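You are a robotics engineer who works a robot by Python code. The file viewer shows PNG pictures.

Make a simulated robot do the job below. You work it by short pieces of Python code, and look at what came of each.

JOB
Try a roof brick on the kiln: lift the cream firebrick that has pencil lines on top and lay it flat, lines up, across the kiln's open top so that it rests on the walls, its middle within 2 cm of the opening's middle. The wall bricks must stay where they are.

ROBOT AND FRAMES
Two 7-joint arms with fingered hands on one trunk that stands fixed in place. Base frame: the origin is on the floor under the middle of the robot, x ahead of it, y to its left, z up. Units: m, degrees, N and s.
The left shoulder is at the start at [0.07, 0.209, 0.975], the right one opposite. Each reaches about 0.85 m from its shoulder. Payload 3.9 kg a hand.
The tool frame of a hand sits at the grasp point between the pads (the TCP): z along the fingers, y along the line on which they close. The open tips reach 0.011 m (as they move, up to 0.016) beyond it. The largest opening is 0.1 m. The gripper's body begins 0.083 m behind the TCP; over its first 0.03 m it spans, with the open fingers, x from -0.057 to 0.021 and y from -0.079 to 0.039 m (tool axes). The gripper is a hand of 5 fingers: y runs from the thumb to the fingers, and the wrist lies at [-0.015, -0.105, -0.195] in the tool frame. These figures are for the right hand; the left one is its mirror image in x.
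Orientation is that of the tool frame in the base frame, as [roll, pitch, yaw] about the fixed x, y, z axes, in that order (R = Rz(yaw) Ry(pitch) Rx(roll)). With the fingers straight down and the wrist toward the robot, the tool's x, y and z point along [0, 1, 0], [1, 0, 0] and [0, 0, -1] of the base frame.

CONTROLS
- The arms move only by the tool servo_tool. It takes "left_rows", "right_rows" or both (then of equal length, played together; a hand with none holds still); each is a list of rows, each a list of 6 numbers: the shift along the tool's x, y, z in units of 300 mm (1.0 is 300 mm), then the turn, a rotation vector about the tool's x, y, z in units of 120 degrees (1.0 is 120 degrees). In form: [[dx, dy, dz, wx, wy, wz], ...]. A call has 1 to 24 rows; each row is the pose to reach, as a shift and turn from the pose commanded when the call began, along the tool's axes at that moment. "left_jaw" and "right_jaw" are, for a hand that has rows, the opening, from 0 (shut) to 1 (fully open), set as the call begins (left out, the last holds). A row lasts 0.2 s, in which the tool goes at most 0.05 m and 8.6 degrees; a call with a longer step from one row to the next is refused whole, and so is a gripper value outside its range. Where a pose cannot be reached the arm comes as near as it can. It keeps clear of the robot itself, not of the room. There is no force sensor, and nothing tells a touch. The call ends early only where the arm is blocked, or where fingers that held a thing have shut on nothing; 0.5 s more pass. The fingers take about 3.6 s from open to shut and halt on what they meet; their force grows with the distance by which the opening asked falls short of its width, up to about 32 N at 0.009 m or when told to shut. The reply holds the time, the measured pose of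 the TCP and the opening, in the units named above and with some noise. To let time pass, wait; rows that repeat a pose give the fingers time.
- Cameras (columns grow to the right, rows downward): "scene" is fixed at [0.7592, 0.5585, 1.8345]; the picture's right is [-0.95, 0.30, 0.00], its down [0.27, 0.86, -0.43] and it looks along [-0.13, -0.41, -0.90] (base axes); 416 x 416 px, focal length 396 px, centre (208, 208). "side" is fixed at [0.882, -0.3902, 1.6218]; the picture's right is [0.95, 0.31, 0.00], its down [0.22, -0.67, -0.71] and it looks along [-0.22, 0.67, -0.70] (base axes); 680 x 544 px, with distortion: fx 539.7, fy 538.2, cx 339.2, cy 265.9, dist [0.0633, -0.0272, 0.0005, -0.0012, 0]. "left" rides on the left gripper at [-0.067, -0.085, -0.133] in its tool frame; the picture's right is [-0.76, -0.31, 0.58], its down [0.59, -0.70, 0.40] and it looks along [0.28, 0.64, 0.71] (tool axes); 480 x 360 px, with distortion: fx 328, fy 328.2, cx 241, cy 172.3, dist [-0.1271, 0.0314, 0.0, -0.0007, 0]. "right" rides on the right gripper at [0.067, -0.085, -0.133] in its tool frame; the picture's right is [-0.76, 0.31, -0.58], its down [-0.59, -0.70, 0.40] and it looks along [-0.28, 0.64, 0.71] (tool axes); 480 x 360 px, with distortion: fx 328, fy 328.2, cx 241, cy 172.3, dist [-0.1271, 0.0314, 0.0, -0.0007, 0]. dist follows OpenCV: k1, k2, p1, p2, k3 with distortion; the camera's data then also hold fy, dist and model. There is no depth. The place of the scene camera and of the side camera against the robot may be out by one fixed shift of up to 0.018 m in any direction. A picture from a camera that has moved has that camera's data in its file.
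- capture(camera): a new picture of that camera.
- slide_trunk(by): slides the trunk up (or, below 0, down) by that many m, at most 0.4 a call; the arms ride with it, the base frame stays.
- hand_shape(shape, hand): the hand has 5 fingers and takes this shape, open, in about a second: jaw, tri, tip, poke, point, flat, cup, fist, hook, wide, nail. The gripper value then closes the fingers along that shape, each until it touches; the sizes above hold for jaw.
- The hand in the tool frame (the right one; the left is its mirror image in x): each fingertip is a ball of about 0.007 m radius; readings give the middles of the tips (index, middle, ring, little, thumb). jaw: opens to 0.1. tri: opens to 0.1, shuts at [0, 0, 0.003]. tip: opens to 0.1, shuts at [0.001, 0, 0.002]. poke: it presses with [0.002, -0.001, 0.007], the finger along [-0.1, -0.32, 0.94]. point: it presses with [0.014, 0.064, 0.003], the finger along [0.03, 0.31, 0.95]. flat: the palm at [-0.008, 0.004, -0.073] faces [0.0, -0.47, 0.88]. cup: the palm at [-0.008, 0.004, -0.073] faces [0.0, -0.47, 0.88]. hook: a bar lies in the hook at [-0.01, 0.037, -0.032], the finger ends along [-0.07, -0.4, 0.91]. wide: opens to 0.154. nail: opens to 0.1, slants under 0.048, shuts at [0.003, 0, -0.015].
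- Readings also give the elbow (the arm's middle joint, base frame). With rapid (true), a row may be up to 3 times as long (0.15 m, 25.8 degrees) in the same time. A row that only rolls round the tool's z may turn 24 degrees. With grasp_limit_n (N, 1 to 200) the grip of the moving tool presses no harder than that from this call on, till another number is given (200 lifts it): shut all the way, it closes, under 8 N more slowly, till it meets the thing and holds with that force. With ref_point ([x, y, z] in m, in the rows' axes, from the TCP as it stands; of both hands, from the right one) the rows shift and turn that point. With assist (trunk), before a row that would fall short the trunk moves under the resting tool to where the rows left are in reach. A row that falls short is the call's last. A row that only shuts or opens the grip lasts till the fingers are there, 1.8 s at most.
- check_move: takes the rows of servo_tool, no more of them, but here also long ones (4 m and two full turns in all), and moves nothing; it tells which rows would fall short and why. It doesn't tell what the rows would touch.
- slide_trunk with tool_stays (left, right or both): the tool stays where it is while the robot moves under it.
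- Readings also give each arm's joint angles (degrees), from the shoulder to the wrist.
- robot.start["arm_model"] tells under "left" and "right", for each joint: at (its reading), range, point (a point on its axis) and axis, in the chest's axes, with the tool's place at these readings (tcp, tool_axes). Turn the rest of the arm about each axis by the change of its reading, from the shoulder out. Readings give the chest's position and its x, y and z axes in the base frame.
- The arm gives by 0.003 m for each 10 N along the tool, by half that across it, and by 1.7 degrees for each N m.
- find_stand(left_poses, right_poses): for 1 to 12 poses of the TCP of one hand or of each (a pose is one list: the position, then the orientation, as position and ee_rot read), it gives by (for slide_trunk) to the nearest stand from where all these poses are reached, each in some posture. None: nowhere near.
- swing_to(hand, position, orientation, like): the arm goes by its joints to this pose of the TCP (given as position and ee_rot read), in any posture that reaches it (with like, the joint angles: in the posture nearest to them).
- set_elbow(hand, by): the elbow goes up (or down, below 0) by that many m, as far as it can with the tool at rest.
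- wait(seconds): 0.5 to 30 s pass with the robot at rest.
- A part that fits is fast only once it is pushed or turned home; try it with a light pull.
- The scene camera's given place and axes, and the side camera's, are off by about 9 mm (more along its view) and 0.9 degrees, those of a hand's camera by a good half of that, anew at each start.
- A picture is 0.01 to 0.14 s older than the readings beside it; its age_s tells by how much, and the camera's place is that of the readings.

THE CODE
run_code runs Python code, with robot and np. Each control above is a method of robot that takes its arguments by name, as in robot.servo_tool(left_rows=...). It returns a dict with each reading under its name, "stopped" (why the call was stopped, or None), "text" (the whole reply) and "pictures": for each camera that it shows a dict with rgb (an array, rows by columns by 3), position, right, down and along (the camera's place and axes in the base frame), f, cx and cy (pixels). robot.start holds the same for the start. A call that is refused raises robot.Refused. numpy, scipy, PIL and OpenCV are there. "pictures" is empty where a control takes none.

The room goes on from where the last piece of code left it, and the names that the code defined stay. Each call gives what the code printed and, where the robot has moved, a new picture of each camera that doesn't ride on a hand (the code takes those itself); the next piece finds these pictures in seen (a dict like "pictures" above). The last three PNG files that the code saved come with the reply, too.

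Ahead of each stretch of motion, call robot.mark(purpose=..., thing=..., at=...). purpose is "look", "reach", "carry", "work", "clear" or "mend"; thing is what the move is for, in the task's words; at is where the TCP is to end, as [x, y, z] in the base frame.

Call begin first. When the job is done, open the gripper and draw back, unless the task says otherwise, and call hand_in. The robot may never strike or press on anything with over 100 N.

Request:
begin()

```text
The code runs in /workdir/runs/start0.
time: 0.0
left_position: [0.3667, 0.331, 1.2517]
left_ee_rot: [180.0, -0.1, 109.4]
left_finger_gap: 0.0999
left_shape: jaw
left_fingertips: [[-0.0063, 0.055, -0.0005], [0.011, 0.0572, 0.0037], [0.0275, 0.0586, -0.0008], [0.0429, 0.0543, -0.021], [-0.0004, -0.058, 0.0025]]
left_joint angles: [169.6, 53.3, 72.9, 79.6, -5.3, -163.6, 111.6]
left_elbow: [0.115, 0.4217, 1.1627]
right_position: [0.5306, 0.0002, 1.2242]
right_ee_rot: [179.9, -0.1, 109.4]
right_finger_gap: 0.0999
right_shape: jaw
right_fingertips: [[0.0059, 0.055, 0.0001], [-0.0114, 0.0574, 0.004], [-0.0283, 0.0574, -0.0001], [-0.0433, 0.0527, -0.021], [0.0006, -0.0577, 0.0035]]
right_joint angles: [161.8, -1.5, 34.8, 46.8, 13.1, -96.2, 37.9]
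right_elbow: [0.1864, -0.1832, 1.2425]
trunk travel left (down, up): [-0.617, 0.223]
chest position: [0.0004, 0.0002, 0.9749]
chest axes: [[1.0, 0.0, 0.0], [0.0, 1.0, 0.0], [0.0, 0.0, 1.0]]
at 0 s; pictures: scene, side
```

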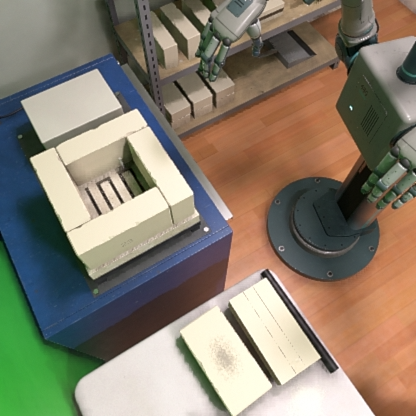

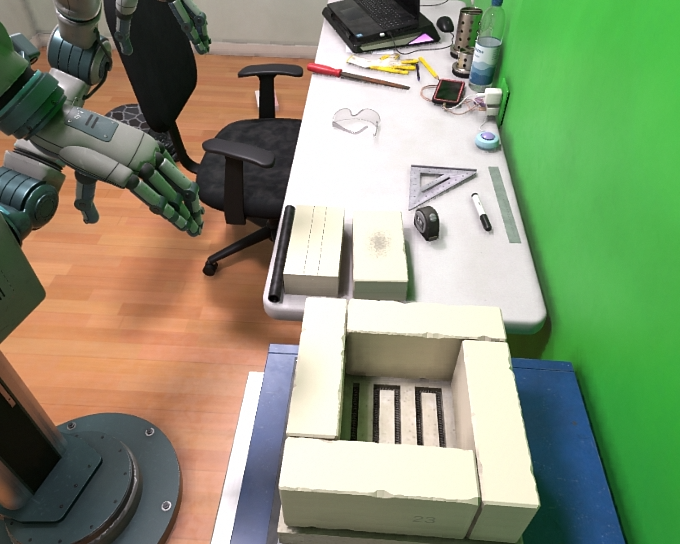

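```python
import cv2, json
from PIL import Image
S=robot.start
print(S.keys())
for k,v in S['pictures'].items():
    print(k,{a:b for a,b in v.items() if a!='rgb'})
print(S['arm_model'])
def save(a,n,s=1,box=None):
    im=Image.fromarray(a)
    if box: im=im.crop(box)
    im=im.resize((int(im.width*s),int(im.height*s)),Image.BICUBIC); im.save(n)
save(S['pictures']['scene']['rgb'],'a.png',3)
save(S['pictures']['side']['rgb'],'b.png',3,(240,180,580,544))
```

```text
dict_keys(['stopped', 'text', 'time', 'left_position', 'left_ee_rot', 'left_finger_gap', 'left_shape', 'left_fingertips', 'left_joint angles', 'left_elbow', 'right_position', 'right_ee_rot', 'right_finger_gap', 'right_shape', 'right_fingertips', 'right_joint angles', 'right_elbow', 'trunk travel left (down, up)', 'chest position', 'chest axes', 'pictures', 'arm_model'])
scene {'position': array([0.7592, 0.5585, 1.8345]), 'right': array([-0.9537,  0.3007,  0.    ]), 'down': array([ 0.2713,  0.8604, -0.4314]), 'along': array([-0.1297, -0.4114, -0.9022]), 'f': 395.5, 'cx': 208.0, 'cy': 208.0, 'age_s': 0.068}
right {'position': array([0.4286, 0.0363, 1.3566]), 'right': array([ 0.5402, -0.6126,  0.577 ]), 'down': array([-0.4673, -0.7886, -0.3997]), 'along': array([ 0.6998, -0.0537, -0.7123]), 'f': 328.0, 'cx': 241.0, 'cy': 172.3, 'fy': 328.2, 'dist': array([-0.1271,  0.0314,  0.    , -0.0007,  0.    ]), 'model': 'radial', 'age_s': 0.045}
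left {'position': array([0.3074, 0.2393, 1.3851]), 'right': array([-0.0383, -0.8155, -0.5776]), 'down': array([-0.8584,  0.3227, -0.3987]), 'along': array([ 0.5115,  0.4805, -0.7123]), 'f': 328.0, 'cx': 241.0, 'cy': 172.3, 'fy': 328.2, 'dist': array([-0.1271,  0.0314,  0.    , -0.0007,  0.    ]), 'model': 'radial', 'age_s': 0.039}
side {'position': array([ 0.882 , -0.3902,  1.6218]), 'right': array([0.9507, 0.3102, 0.    ]), 'down': array([ 0.2185, -0.6697, -0.7097]), 'along': array([-0.2202,  0.6747, -0.7045]), 'f': 539.7, 'cx': 339.2, 'cy': 265.9, 'fy': 538.2, 'dist': array([ 0.0633, -0.0272,  0.0005, -0.0012,  0.    ]), 'model': 'radial', 'age_s': 0.073}
{'left': {'at': [169.6, 53.3, 72.94, 79.6, -5.26, -163.57, 111.56], 'range': [[-66.0, 170.0], [-23.0, 147.0], [-147.0, 147.0], [2.0, 144.0], [-164.0, 164.0], [-164.0, 164.0], [-172.0, 172.0]], 'point': [[0.07, 0.1395, 0.0], [0.07, 0.2087, 0.0], [0.0793, 0.278, 0.0508], [0.1137, 0.4228, 0.1902], [0.162, 0.4043, 0.2893], [0.2626, 0.3087, 0.4716], [0.2939, 0.3197, 0.4276]], 'axis': [[0.0, -1.0, 0.0], [-0.9836, 0.0, 0.1806], [-0.1079, -0.8018, -0.5878], [0.8978, 0.1753, -0.404], [-0.4395, 0.4172, -0.7955], [-0.9963, -0.0133, -0.0854], [-0.5678, -0.1996, 0.7986]], 'slides': [False, False, False, False, False, False, False], 'tcp': [0.3669, 0.3295, 0.2766], 'tool_axes': [[-0.3321, 0.9433, -0.0003], [0.9433, 0.332, 0.0001], [0.0002, -0.0003, -1.0]]}, 'right': {'at': [161.83, -1.53, 34.76, 46.83, 13.05, -96.21, 37.92], 'range': [[-66.0, 170.0], [-23.0, 147.0], [-147.0, 147.0], [2.0, 144.0], [-164.0, 164.0], [-164.0, 164.0], [-172.0, 172.0]], 'point': [[0.07, -0.1395, 0.0], [0.07, -0.2088, 0.0], [0.0969, -0.2064, 0.0821], [0.1828, -0.1842, 0.2656], [0.2578, -0.1484, 0.3405], [0.4363, -0.049, 0.4441], [0.4676, -0.038, 0.4003]],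 'axis': [[0.0, -1.0, 0.0], [0.9501, 0.0, -0.3118], [0.3117, 0.0266, 0.9498], [-0.5485, 0.8213, 0.157], [0.7791, 0.4339, 0.4525], [0.9117, -0.4033, -0.0778], [0.569, 0.1999, -0.7977]], 'slides': [False, False, False, False, False, False, False], 'tcp': [0.5308, 0.0001, 0.2493], 'tool_axes': [[-0.332, 0.9433, -0.0005], [0.9433, 0.332, 0.0015], [0.0016, 0.0001, -1.0]]}}
at 0 s; pictures: a.png, b.png
```

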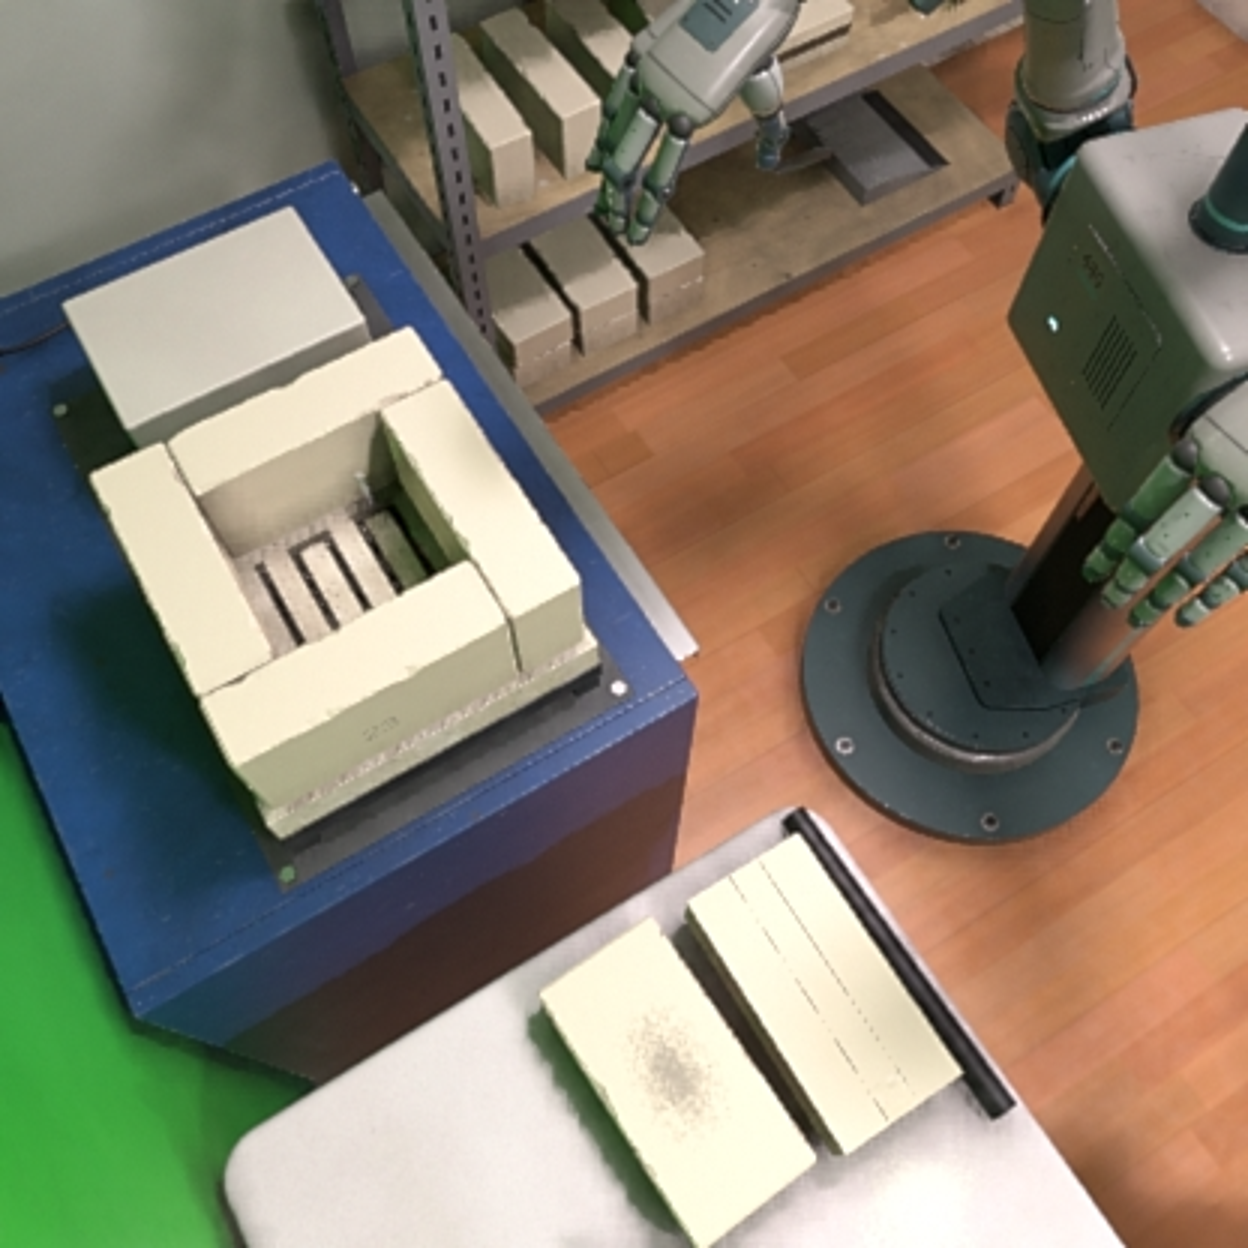

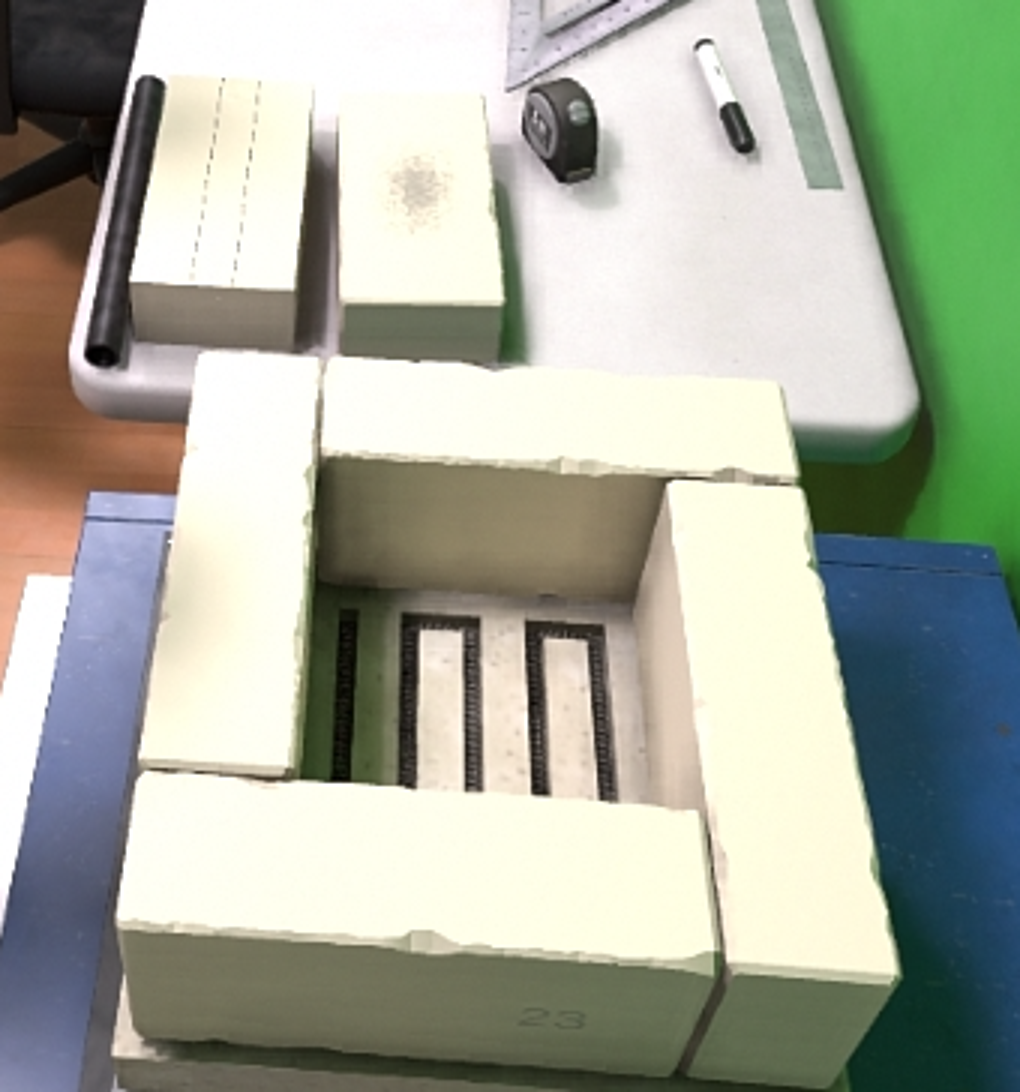

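```python
P0=S['pictures']
save(np.vstack([P0['left']['rgb'],P0['right']['rgb']]),'a.png',2)
save(P0['side']['rgb'],'b.png',7,(260,190,420,320))
save(P0['scene']['rgb'],'c.png',7,(170,260,350,416))
```

```text
at 0 s; pictures: a.png, b.png, c.png
```

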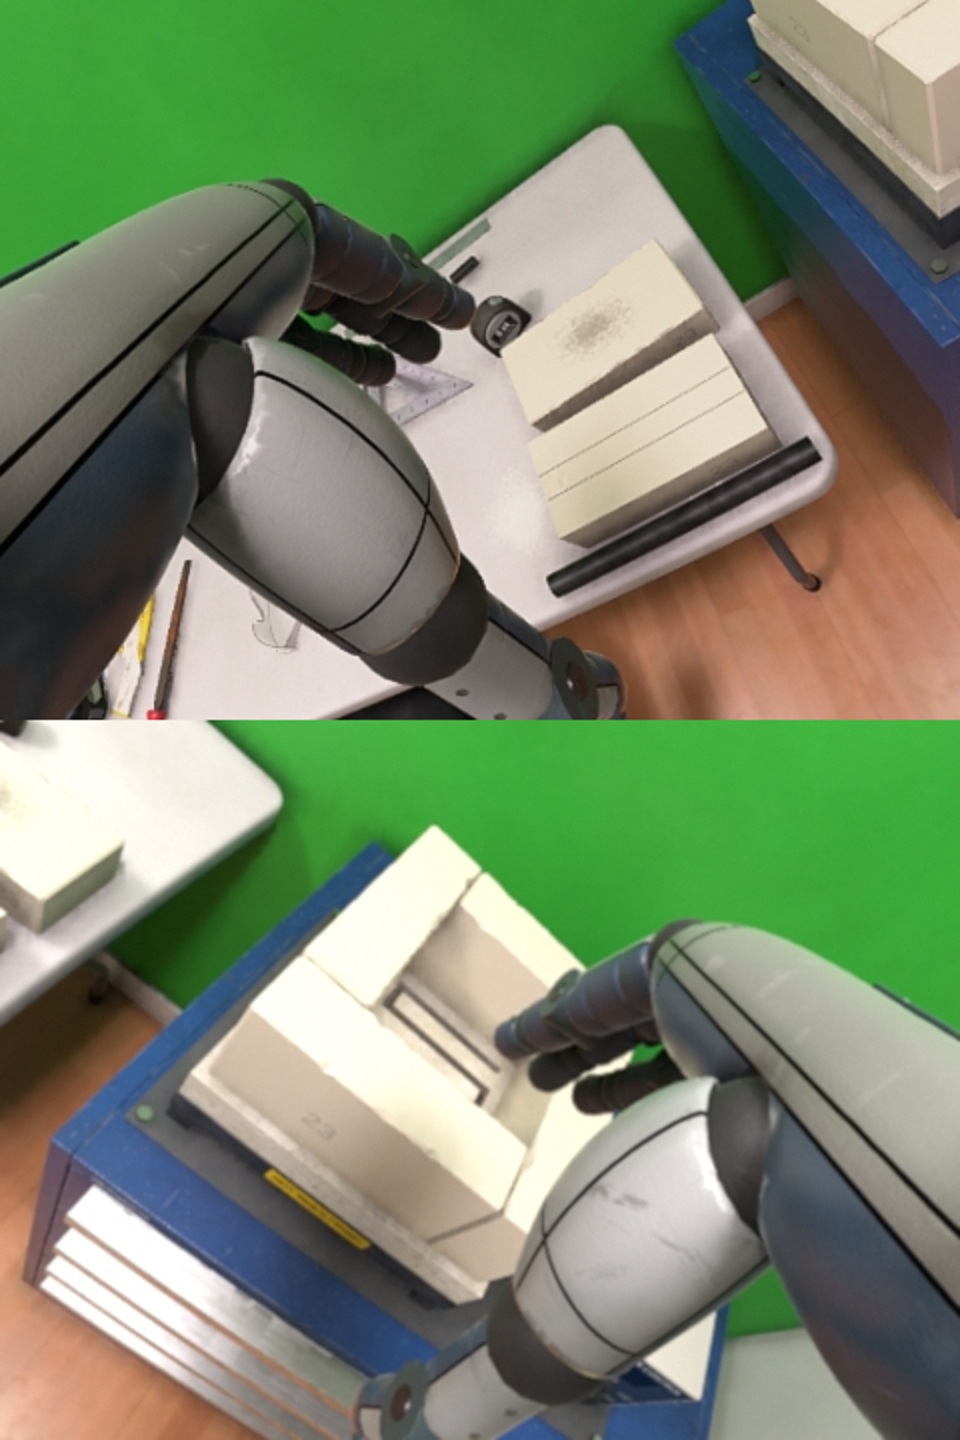

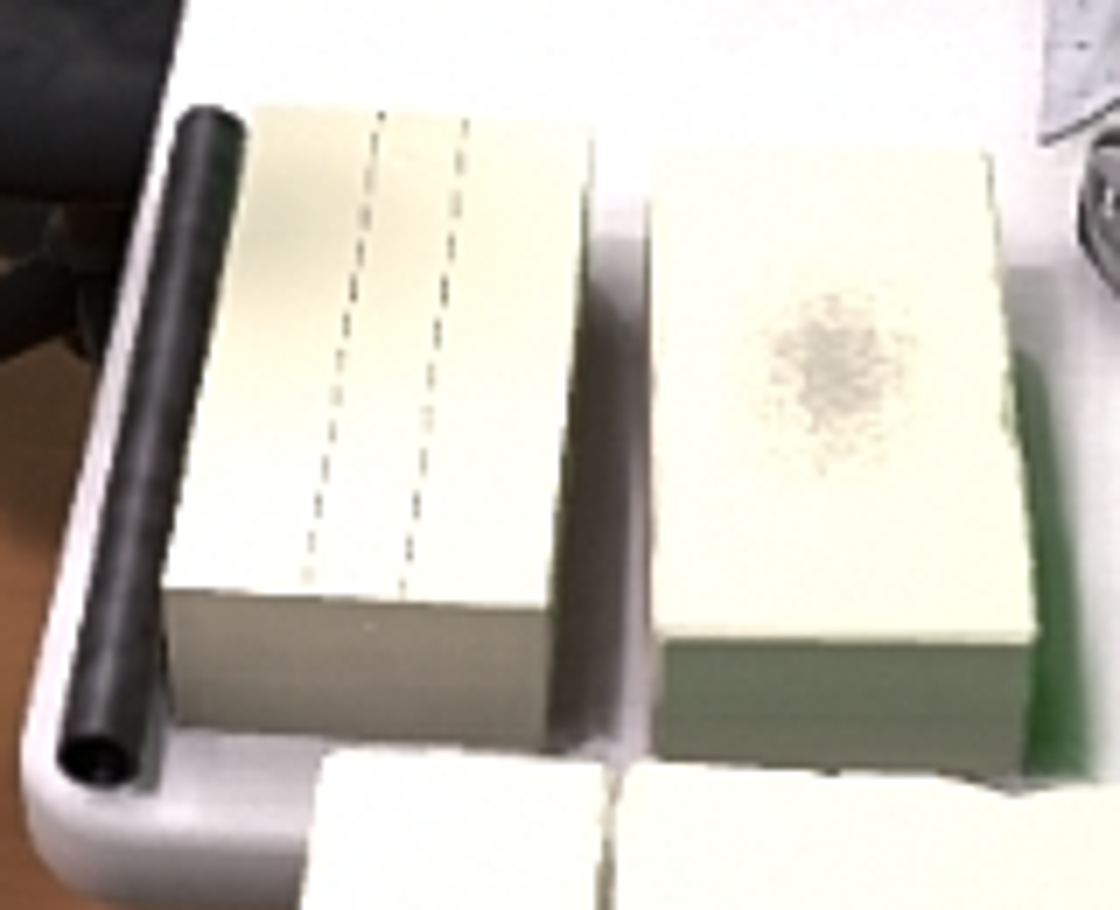

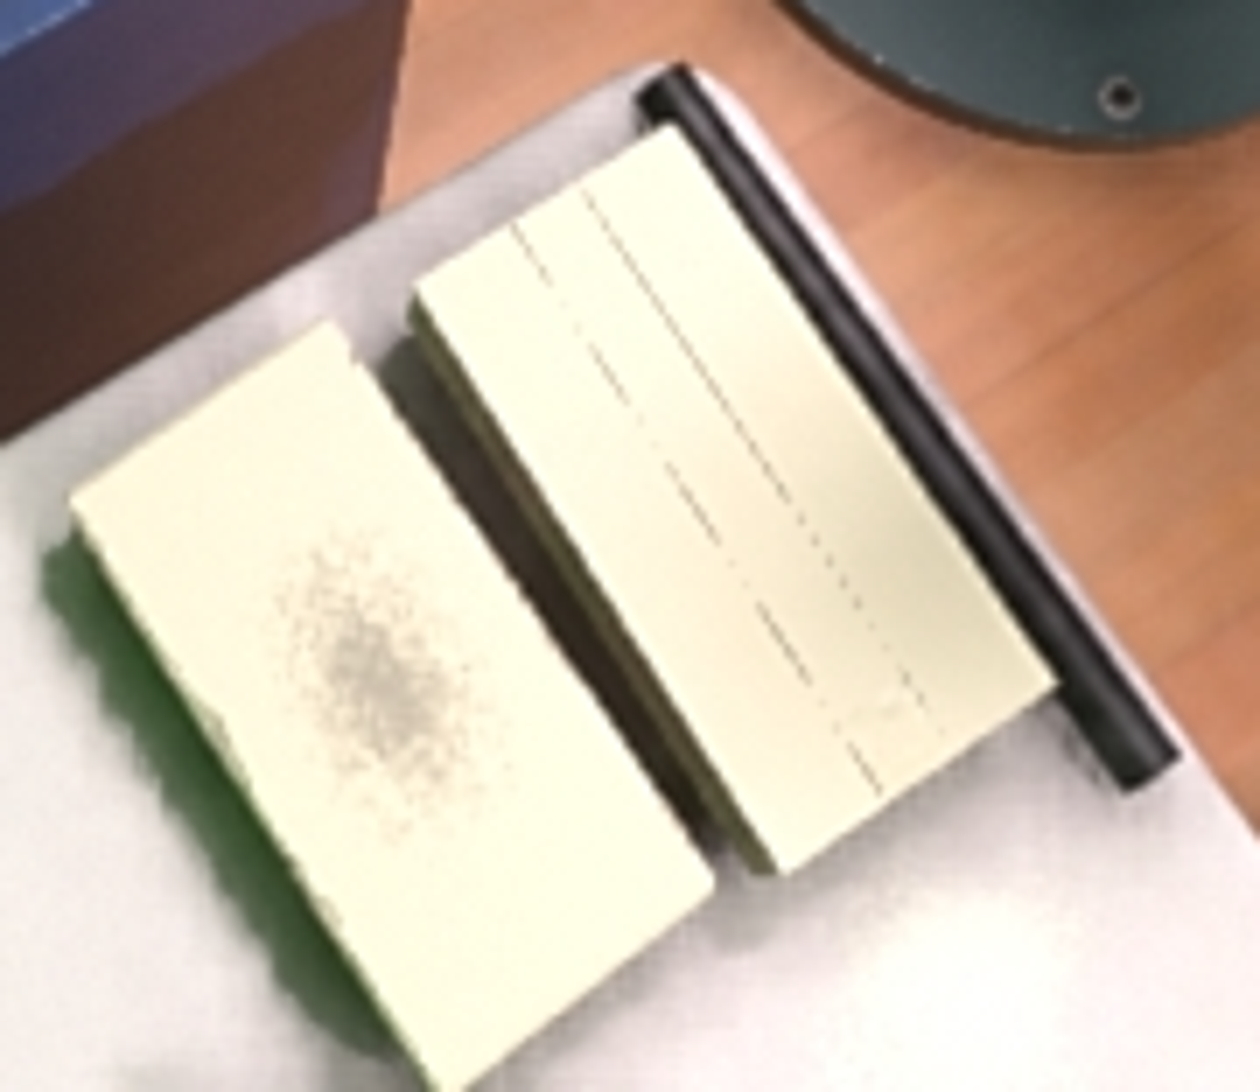

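```python
save(P0['left']['rgb'],'a.png',5,(230,100,440,320))
save(P0['side']['rgb'],'b.png',4,(265,280,555,544))
save(P0['scene']['rgb'],'c.png',6,(15,95,215,305))
```

```text
at 0 s; pictures: a.png, b.png, c.png
```

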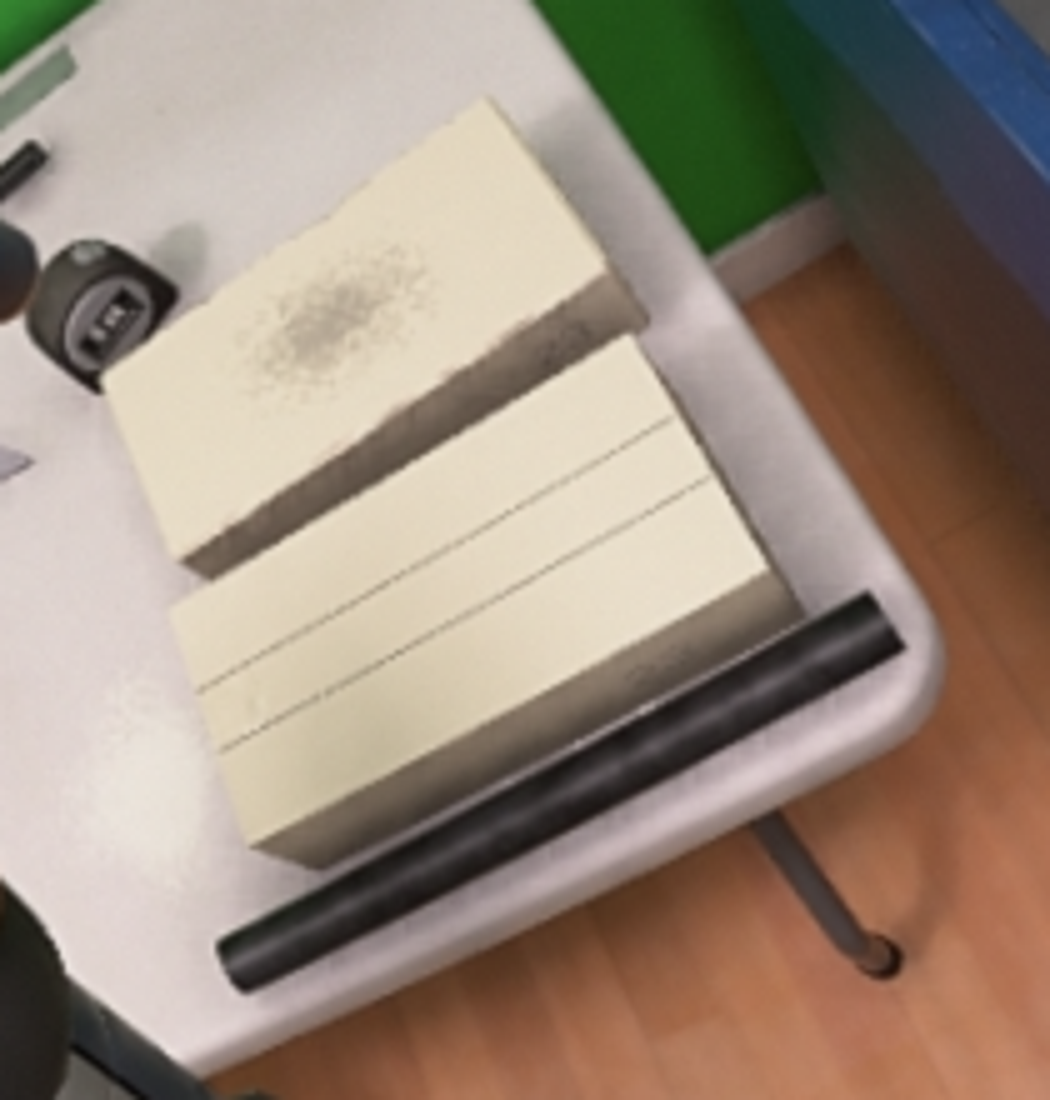

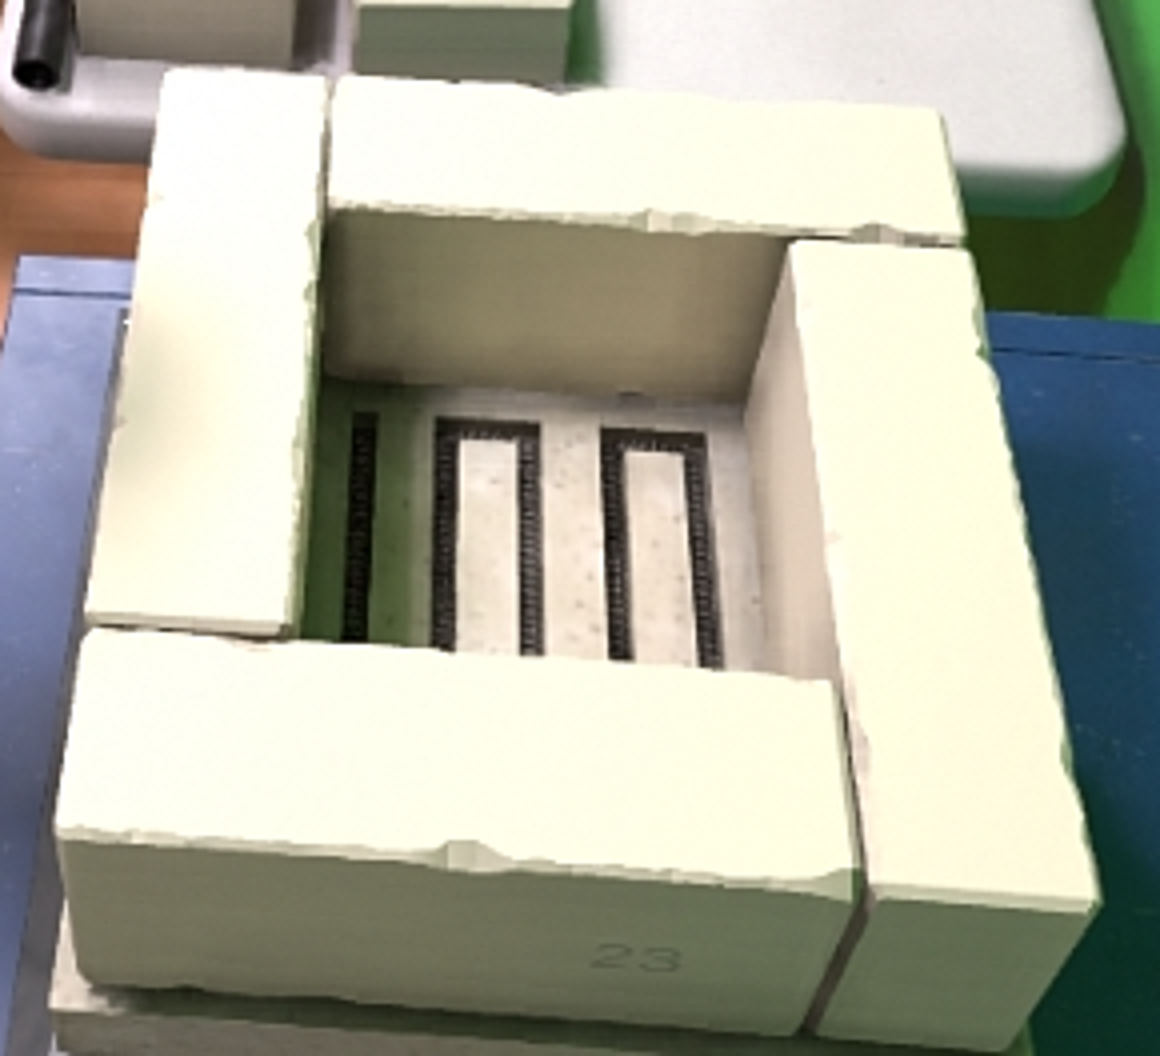

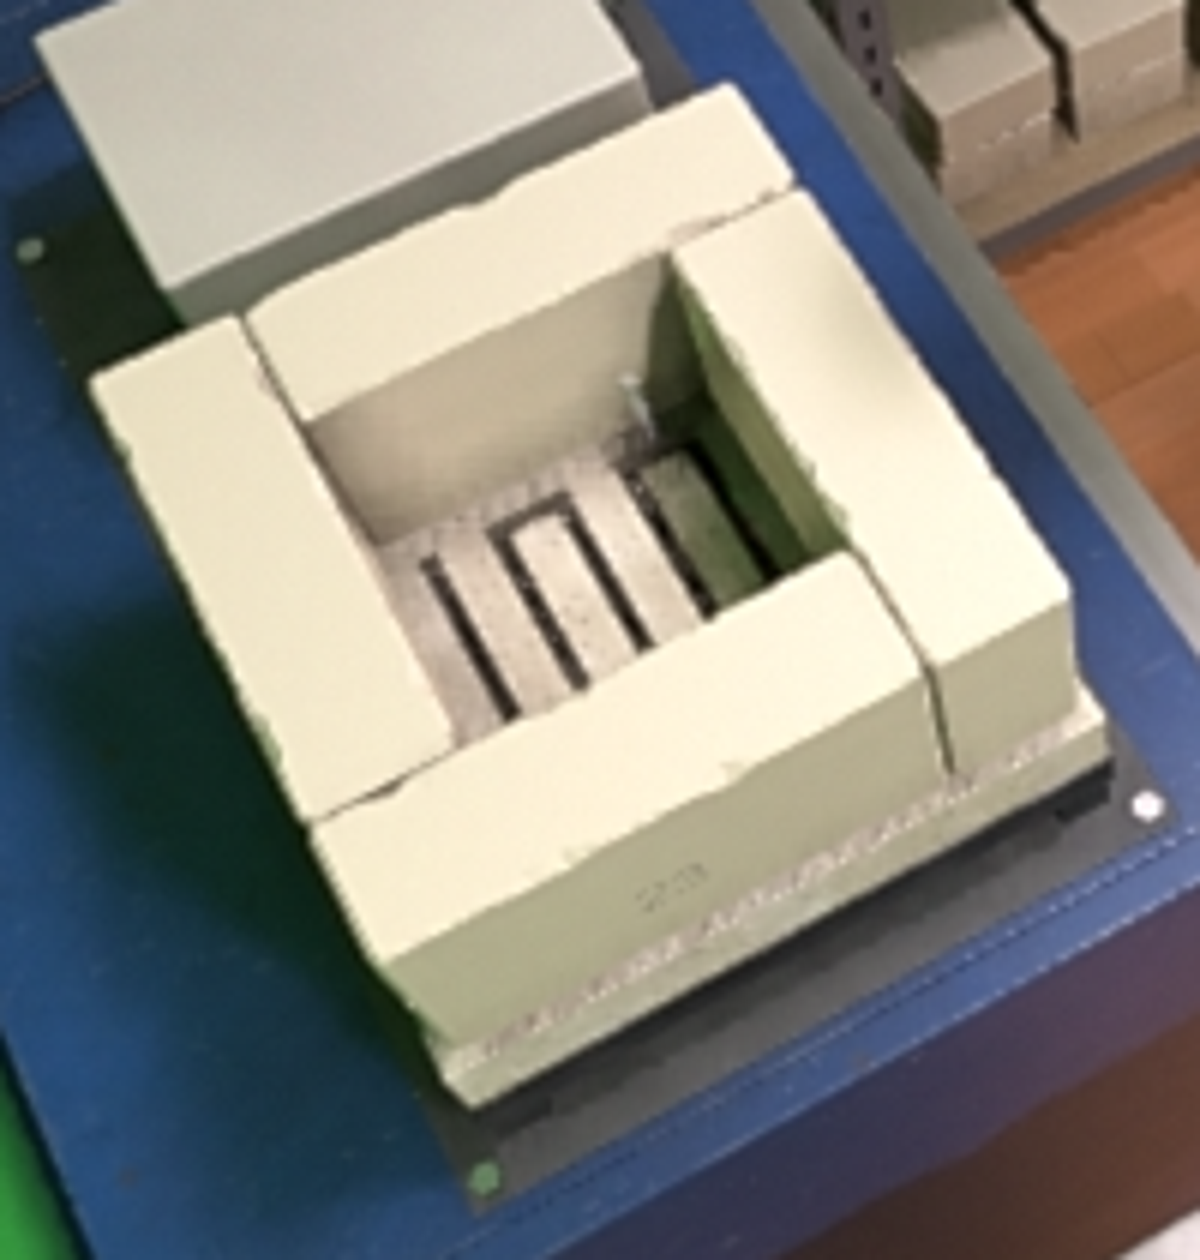

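```python
save(P0['right']['rgb'],'d.png',4,(0,0,320,320))
save(P0['left']['rgb'],'e.png',6,(320,0,480,190))
```

```text
at 0 s; pictures: d.png, e.png
```

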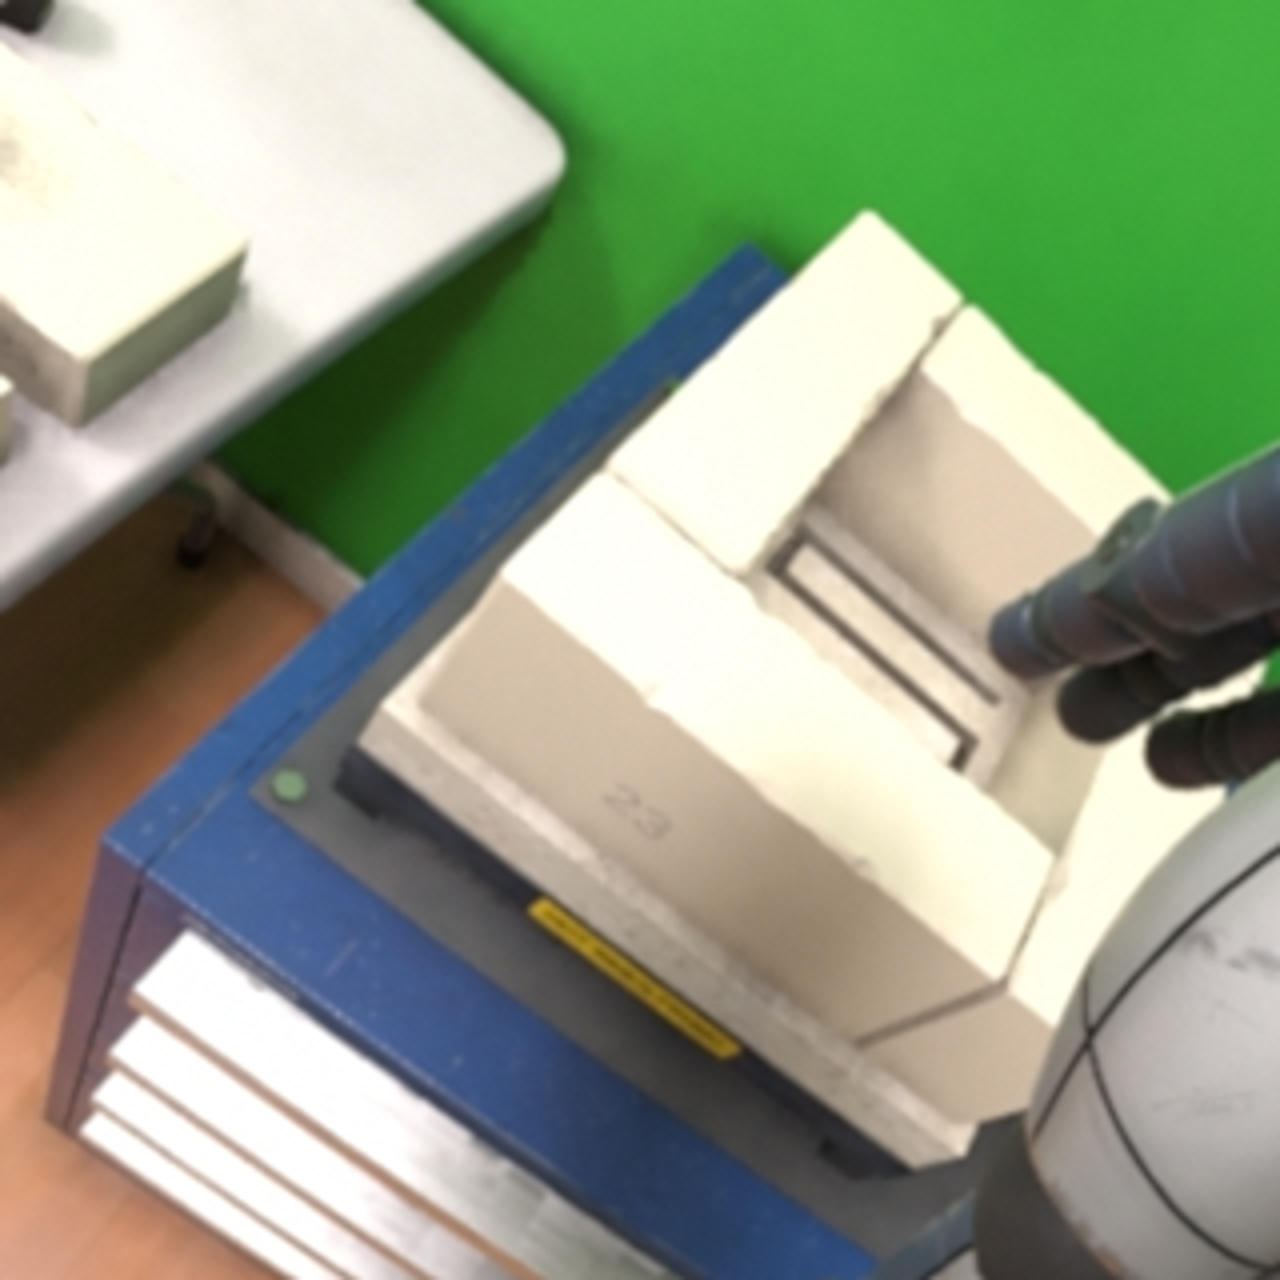

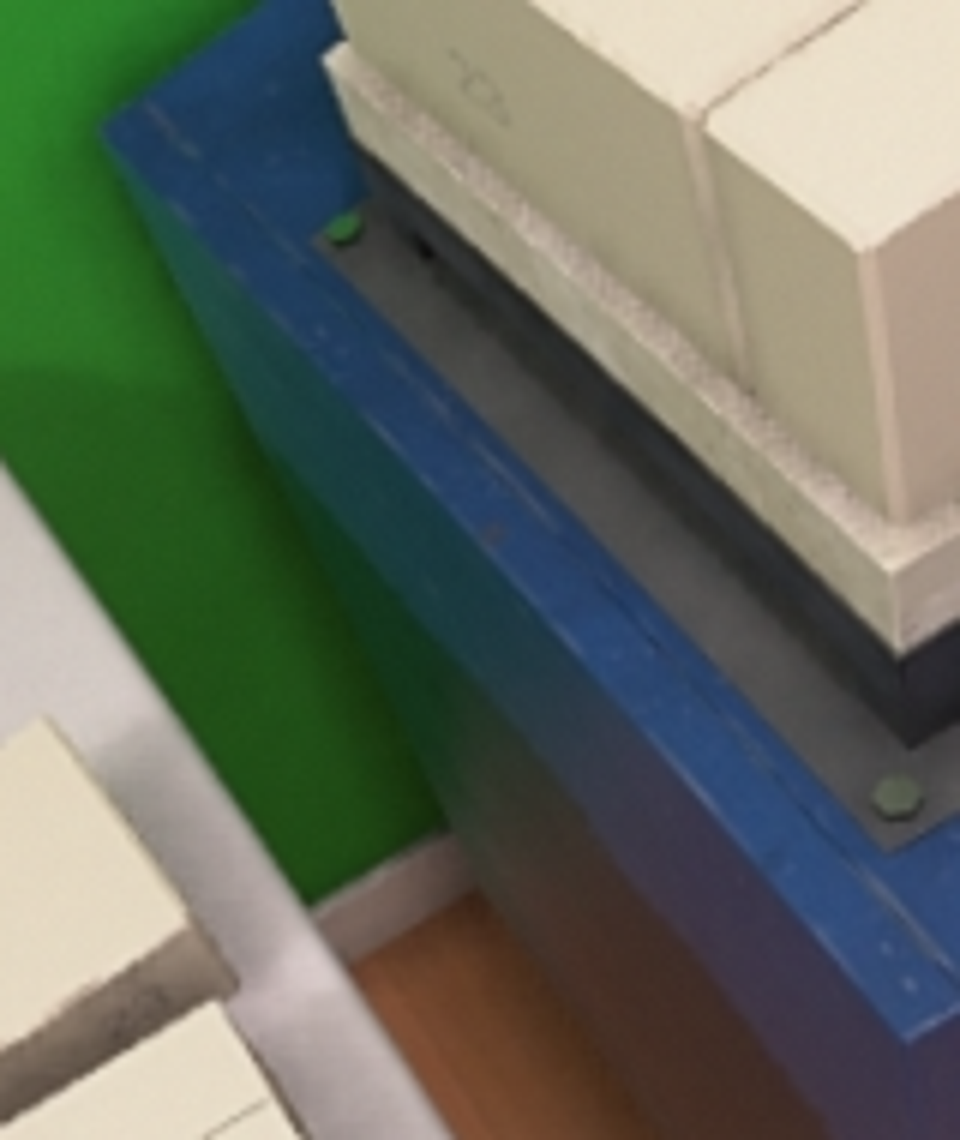

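```python
from scipy.spatial.transform import Rotation as Rot
from scipy.optimize import least_squares
def camR(c): 
    M=np.array([c['right'],c['down'],c['along']]).T
    u,s,vt=np.linalg.svd(M); return u@vt
def proj(c,X,d=np.zeros(6)):
    R=camR(c)@Rot.from_rotvec(d[3:]).as_matrix(); p=np.array(c['position'])+camR(c)@d[:3]
    Y=(np.atleast_2d(X)-p)@R
    K=np.array([[c['f'],0,c['cx']],[0,c.get('fy',c['f']),c['cy']],[0,0,1.]])
    uv,_=cv2.projectPoints(Y.reshape(-1,1,3),np.zeros(3),np.zeros(3),K,np.array(c.get('dist',np.zeros(5)),float))
    return uv.reshape(-1,2)
def ray(c,uv,d=np.zeros(6)):
    R=camR(c)@Rot.from_rotvec(d[3:]).as_matrix(); p=np.array(c['position'])+camR(c)@d[:3]
    K=np.array([[c['f'],0,c['cx']],[0,c.get('fy',c['f']),c['cy']],[0,0,1.]])
    n=cv2.undistortPoints(np.array(uv,float).reshape(1,1,2),K,np.array(c.get('dist',np.zeros(5)),float)).ravel()
    v=R@np.array([n[0],n[1],1]); return p,v/np.linalg.norm(v)
def tri(rs):
    A=sum(np.eye(3)-np.outer(v,v) for p,v in rs); b=sum((np.eye(3)-np.outer(v,v))@p for p,v in rs)
    return np.linalg.solve(A,b)
def cr(cam,x0,y0,s): return lambda X,Y:(cam,np.array([x0+X/s,y0+Y/s]))
sb=cr('side',260,190,7); cb=cr('scene',170,260,7); lb=cr('left',230,100,5)
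sk=cr('side',265,280,4); ck=cr('scene',15,95,6); rk=cr('right',0,0,4); lk=cr('left',320,0,6)
c3=cr('scene',0,0,3); s3=cr('side',240,180,3)
obs={
'B_NR':[sb(163,587),cb(670,123),lb(769,570)],
'B_FR':[sb(549,607),cb(413,287),lb(630,334)],
'B_FL':[sb(592,124),cb(783,875),lb(168,609)],
'B_NL':[sb(252,106),cb(1058,682),lb(251,845)],
'B_NRb':[sb(176,724),lb(803,616)],
'C_NR':[sb(657,636),cb(329,318),lb(606,268),rk(82,360)],
'C_FR':[sb(1035,638),cb(70,498),lb(487,96),rk(248,241)],
'C_NL':[sb(651,146),cb(716,884),lb(180,560)],
'C_FL':[sb(988,152),lb(100,378)],
'C_NRb':[lb(650,322),rk(78,426)],
'K_NL':[sk(163,69),ck(1070,592),rk(503,574),lk(866,252)],
'K_FL':[sk(941,108),ck(385,965),rk(868,208)],
'K_FR':[sk(1100,905),ck(88,380)],
'K_NR':[sk(55,830),ck(730,82)],
'I_NL':[sk(326,207),ck(851,548),rk(745,577)],
'I_FL':[sk(790,240),ck(455,750),rk(920,365)],
'I_FR':[sk(838,682),ck(305,424)],
'I_NR':[sk(297,638),ck(668,250),rk(1058,853)],
'boltNL':[ck(1147,805),rk(289,786),lk(897,797)],
'boltFL':[ck(485,1179),lk(344,228)],
'cabNL':[c3(697,692),rk(105,835),lk(908,1040),sk(20,257)],
'cabFL':[c3(135,1016),rk(750,243),lk(100,130),s3(995,546)],
'tubeR':[sb(98,757),cb(660,82),lb(886,620)],
'tubeL':[cb(1153,773),lb(232,967)],
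}
X0={k:tri([ray(P0[c],uv) for c,uv in o]) for k,o in obs.items()}
for k in obs: print(k,X0[k].round(4),[ (proj(P0[c],X0[k])[0]-uv).round(1).tolist() for c,uv in obs[k]])
def pose(r,h): return np.array(r[h+'_position']),Rot.from_euler('xyz',r[h+'_ee_rot'],degrees=True).as_matrix()
ims=[]
for cam,box in (('scene',(185,0,285,100)),('scene',(336,130,436,230)),('side',(60,150,220,250)),('side',(100,0,220,70))):
    s=8
    im=np.array(Image.fromarray(P0[cam]['rgb']).crop(box).resize(((box[2]-box[0])*s,(box[3]-box[1])*s),Image.BICUBIC))
    for h in('left','right'):
        p,R=pose(S,h)
        for uv in proj(P0[cam],p+np.array(S[h+'_fingertips'])@R.T):
            cv2.circle(im,(int((uv[0]-box[0])*s),int((uv[1]-box[1])*s)),4,(255,0,0),-1)
    ims.append(im)
save(np.hstack(ims[:2]),'a.png');save(ims[2],'b.png');save(ims[3],'c.png')
```

```text
B_NR [0.5244 0.3301 0.8063] [[0.7, 0.7], [0.6, -0.7], [-0.9, -0.1]]
B_FR [0.6366 0.3593 0.8034] [[0.4, 1.1], [0.9, -0.6], [-1.4, -0.5]]
B_FL [0.5803 0.584  0.8024] [[1.0, 1.6], [0.8, -1.6], [-2.2, 0.1]]
B_NL [0.4675 0.5537 0.8055] [[1.2, 1.5], [-0.1, -2.1], [-3.0, 1.1]]
B_NRb [0.5236 0.3292 0.7481] [[0.2, -0.1], [0.3, 0.1]]
C_NR [0.6695 0.3615 0.8005] [[0.2, 0.7], [1.1, -0.2], [-0.6, -0.1], [1.2, -0.2]]
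C_FR [0.7772 0.3951 0.8001] [[0.0, 1.1], [1.7, -0.1], [-1.1, 0.1], [2.0, -0.1]]
C_NL [0.6028 0.5789 0.8008] [[0.9, 2.0], [0.7, -2.0], [-3.0, 0.2]]
C_FL [0.709  0.6094 0.8038] [[-0.9, 1.2], [-1.4, -0.6]]
C_NRb [0.6672 0.3584 0.7508] [[-0.2, -0.3], [-0.2, 0.3]]
K_NL [0.6573 0.1314 0.991 ] [[0.3, 0.0], [1.7, 1.3], [2.0, 1.0], [0.6, -1.8]]
K_FL [0.9455 0.2065 0.9883] [[-1.6, 0.3], [2.0, 2.6], [4.3, 0.4]]
K_FR [ 1.0204 -0.0868  0.9989] [[1.1, 0.2], [0.5, -0.1]]
K_NR [ 0.7328 -0.1595  0.9982] [[-0.7, -0.2], [-0.3, 0.1]]
I_NL [0.7374 0.0866 0.9922] [[-0.3, -1.0], [1.1, 1.6], [3.4, 1.6]]
I_FL [0.9032 0.1269 0.9874] [[0.3, 0.0], [2.7, 2.2], [4.3, 0.7]]
I_FR [ 0.9409 -0.0421  0.9939] [[-0.8, -0.1], [-0.4, 0.1]]
I_NR [ 0.7785 -0.0744  0.9902] [[-0.4, -3.2], [0.7, 3.4], [5.5, 3.9]]
boltNL [0.632  0.1479 0.7919] [[1.1, 0.6], [1.3, 0.9], [-0.4, -1.0]]
boltFL [0.9684 0.2271 0.7792] [[0.7, 1.0], [0.9, -1.1]]
cabNL [0.5614 0.1706 0.783 ] [[0.8, 0.4], [0.3, 2.1], [-0.0, -1.1], [1.1, -0.7]]
cabFL [1.1098 0.3108 0.7734] [[3.5, 1.9], [3.2, 0.6], [-1.0, -0.6], [-0.5, 1.3]]
tubeR [0.5113 0.3015 0.756 ] [[0.9, 0.4], [0.4, -0.8], [-0.8, 0.4]]
tubeL [0.4337 0.5957 0.7439] [[-0.9, -0.4], [-0.7, 0.8]]
at 0 s; pictures: a.png, b.png, c.png
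```

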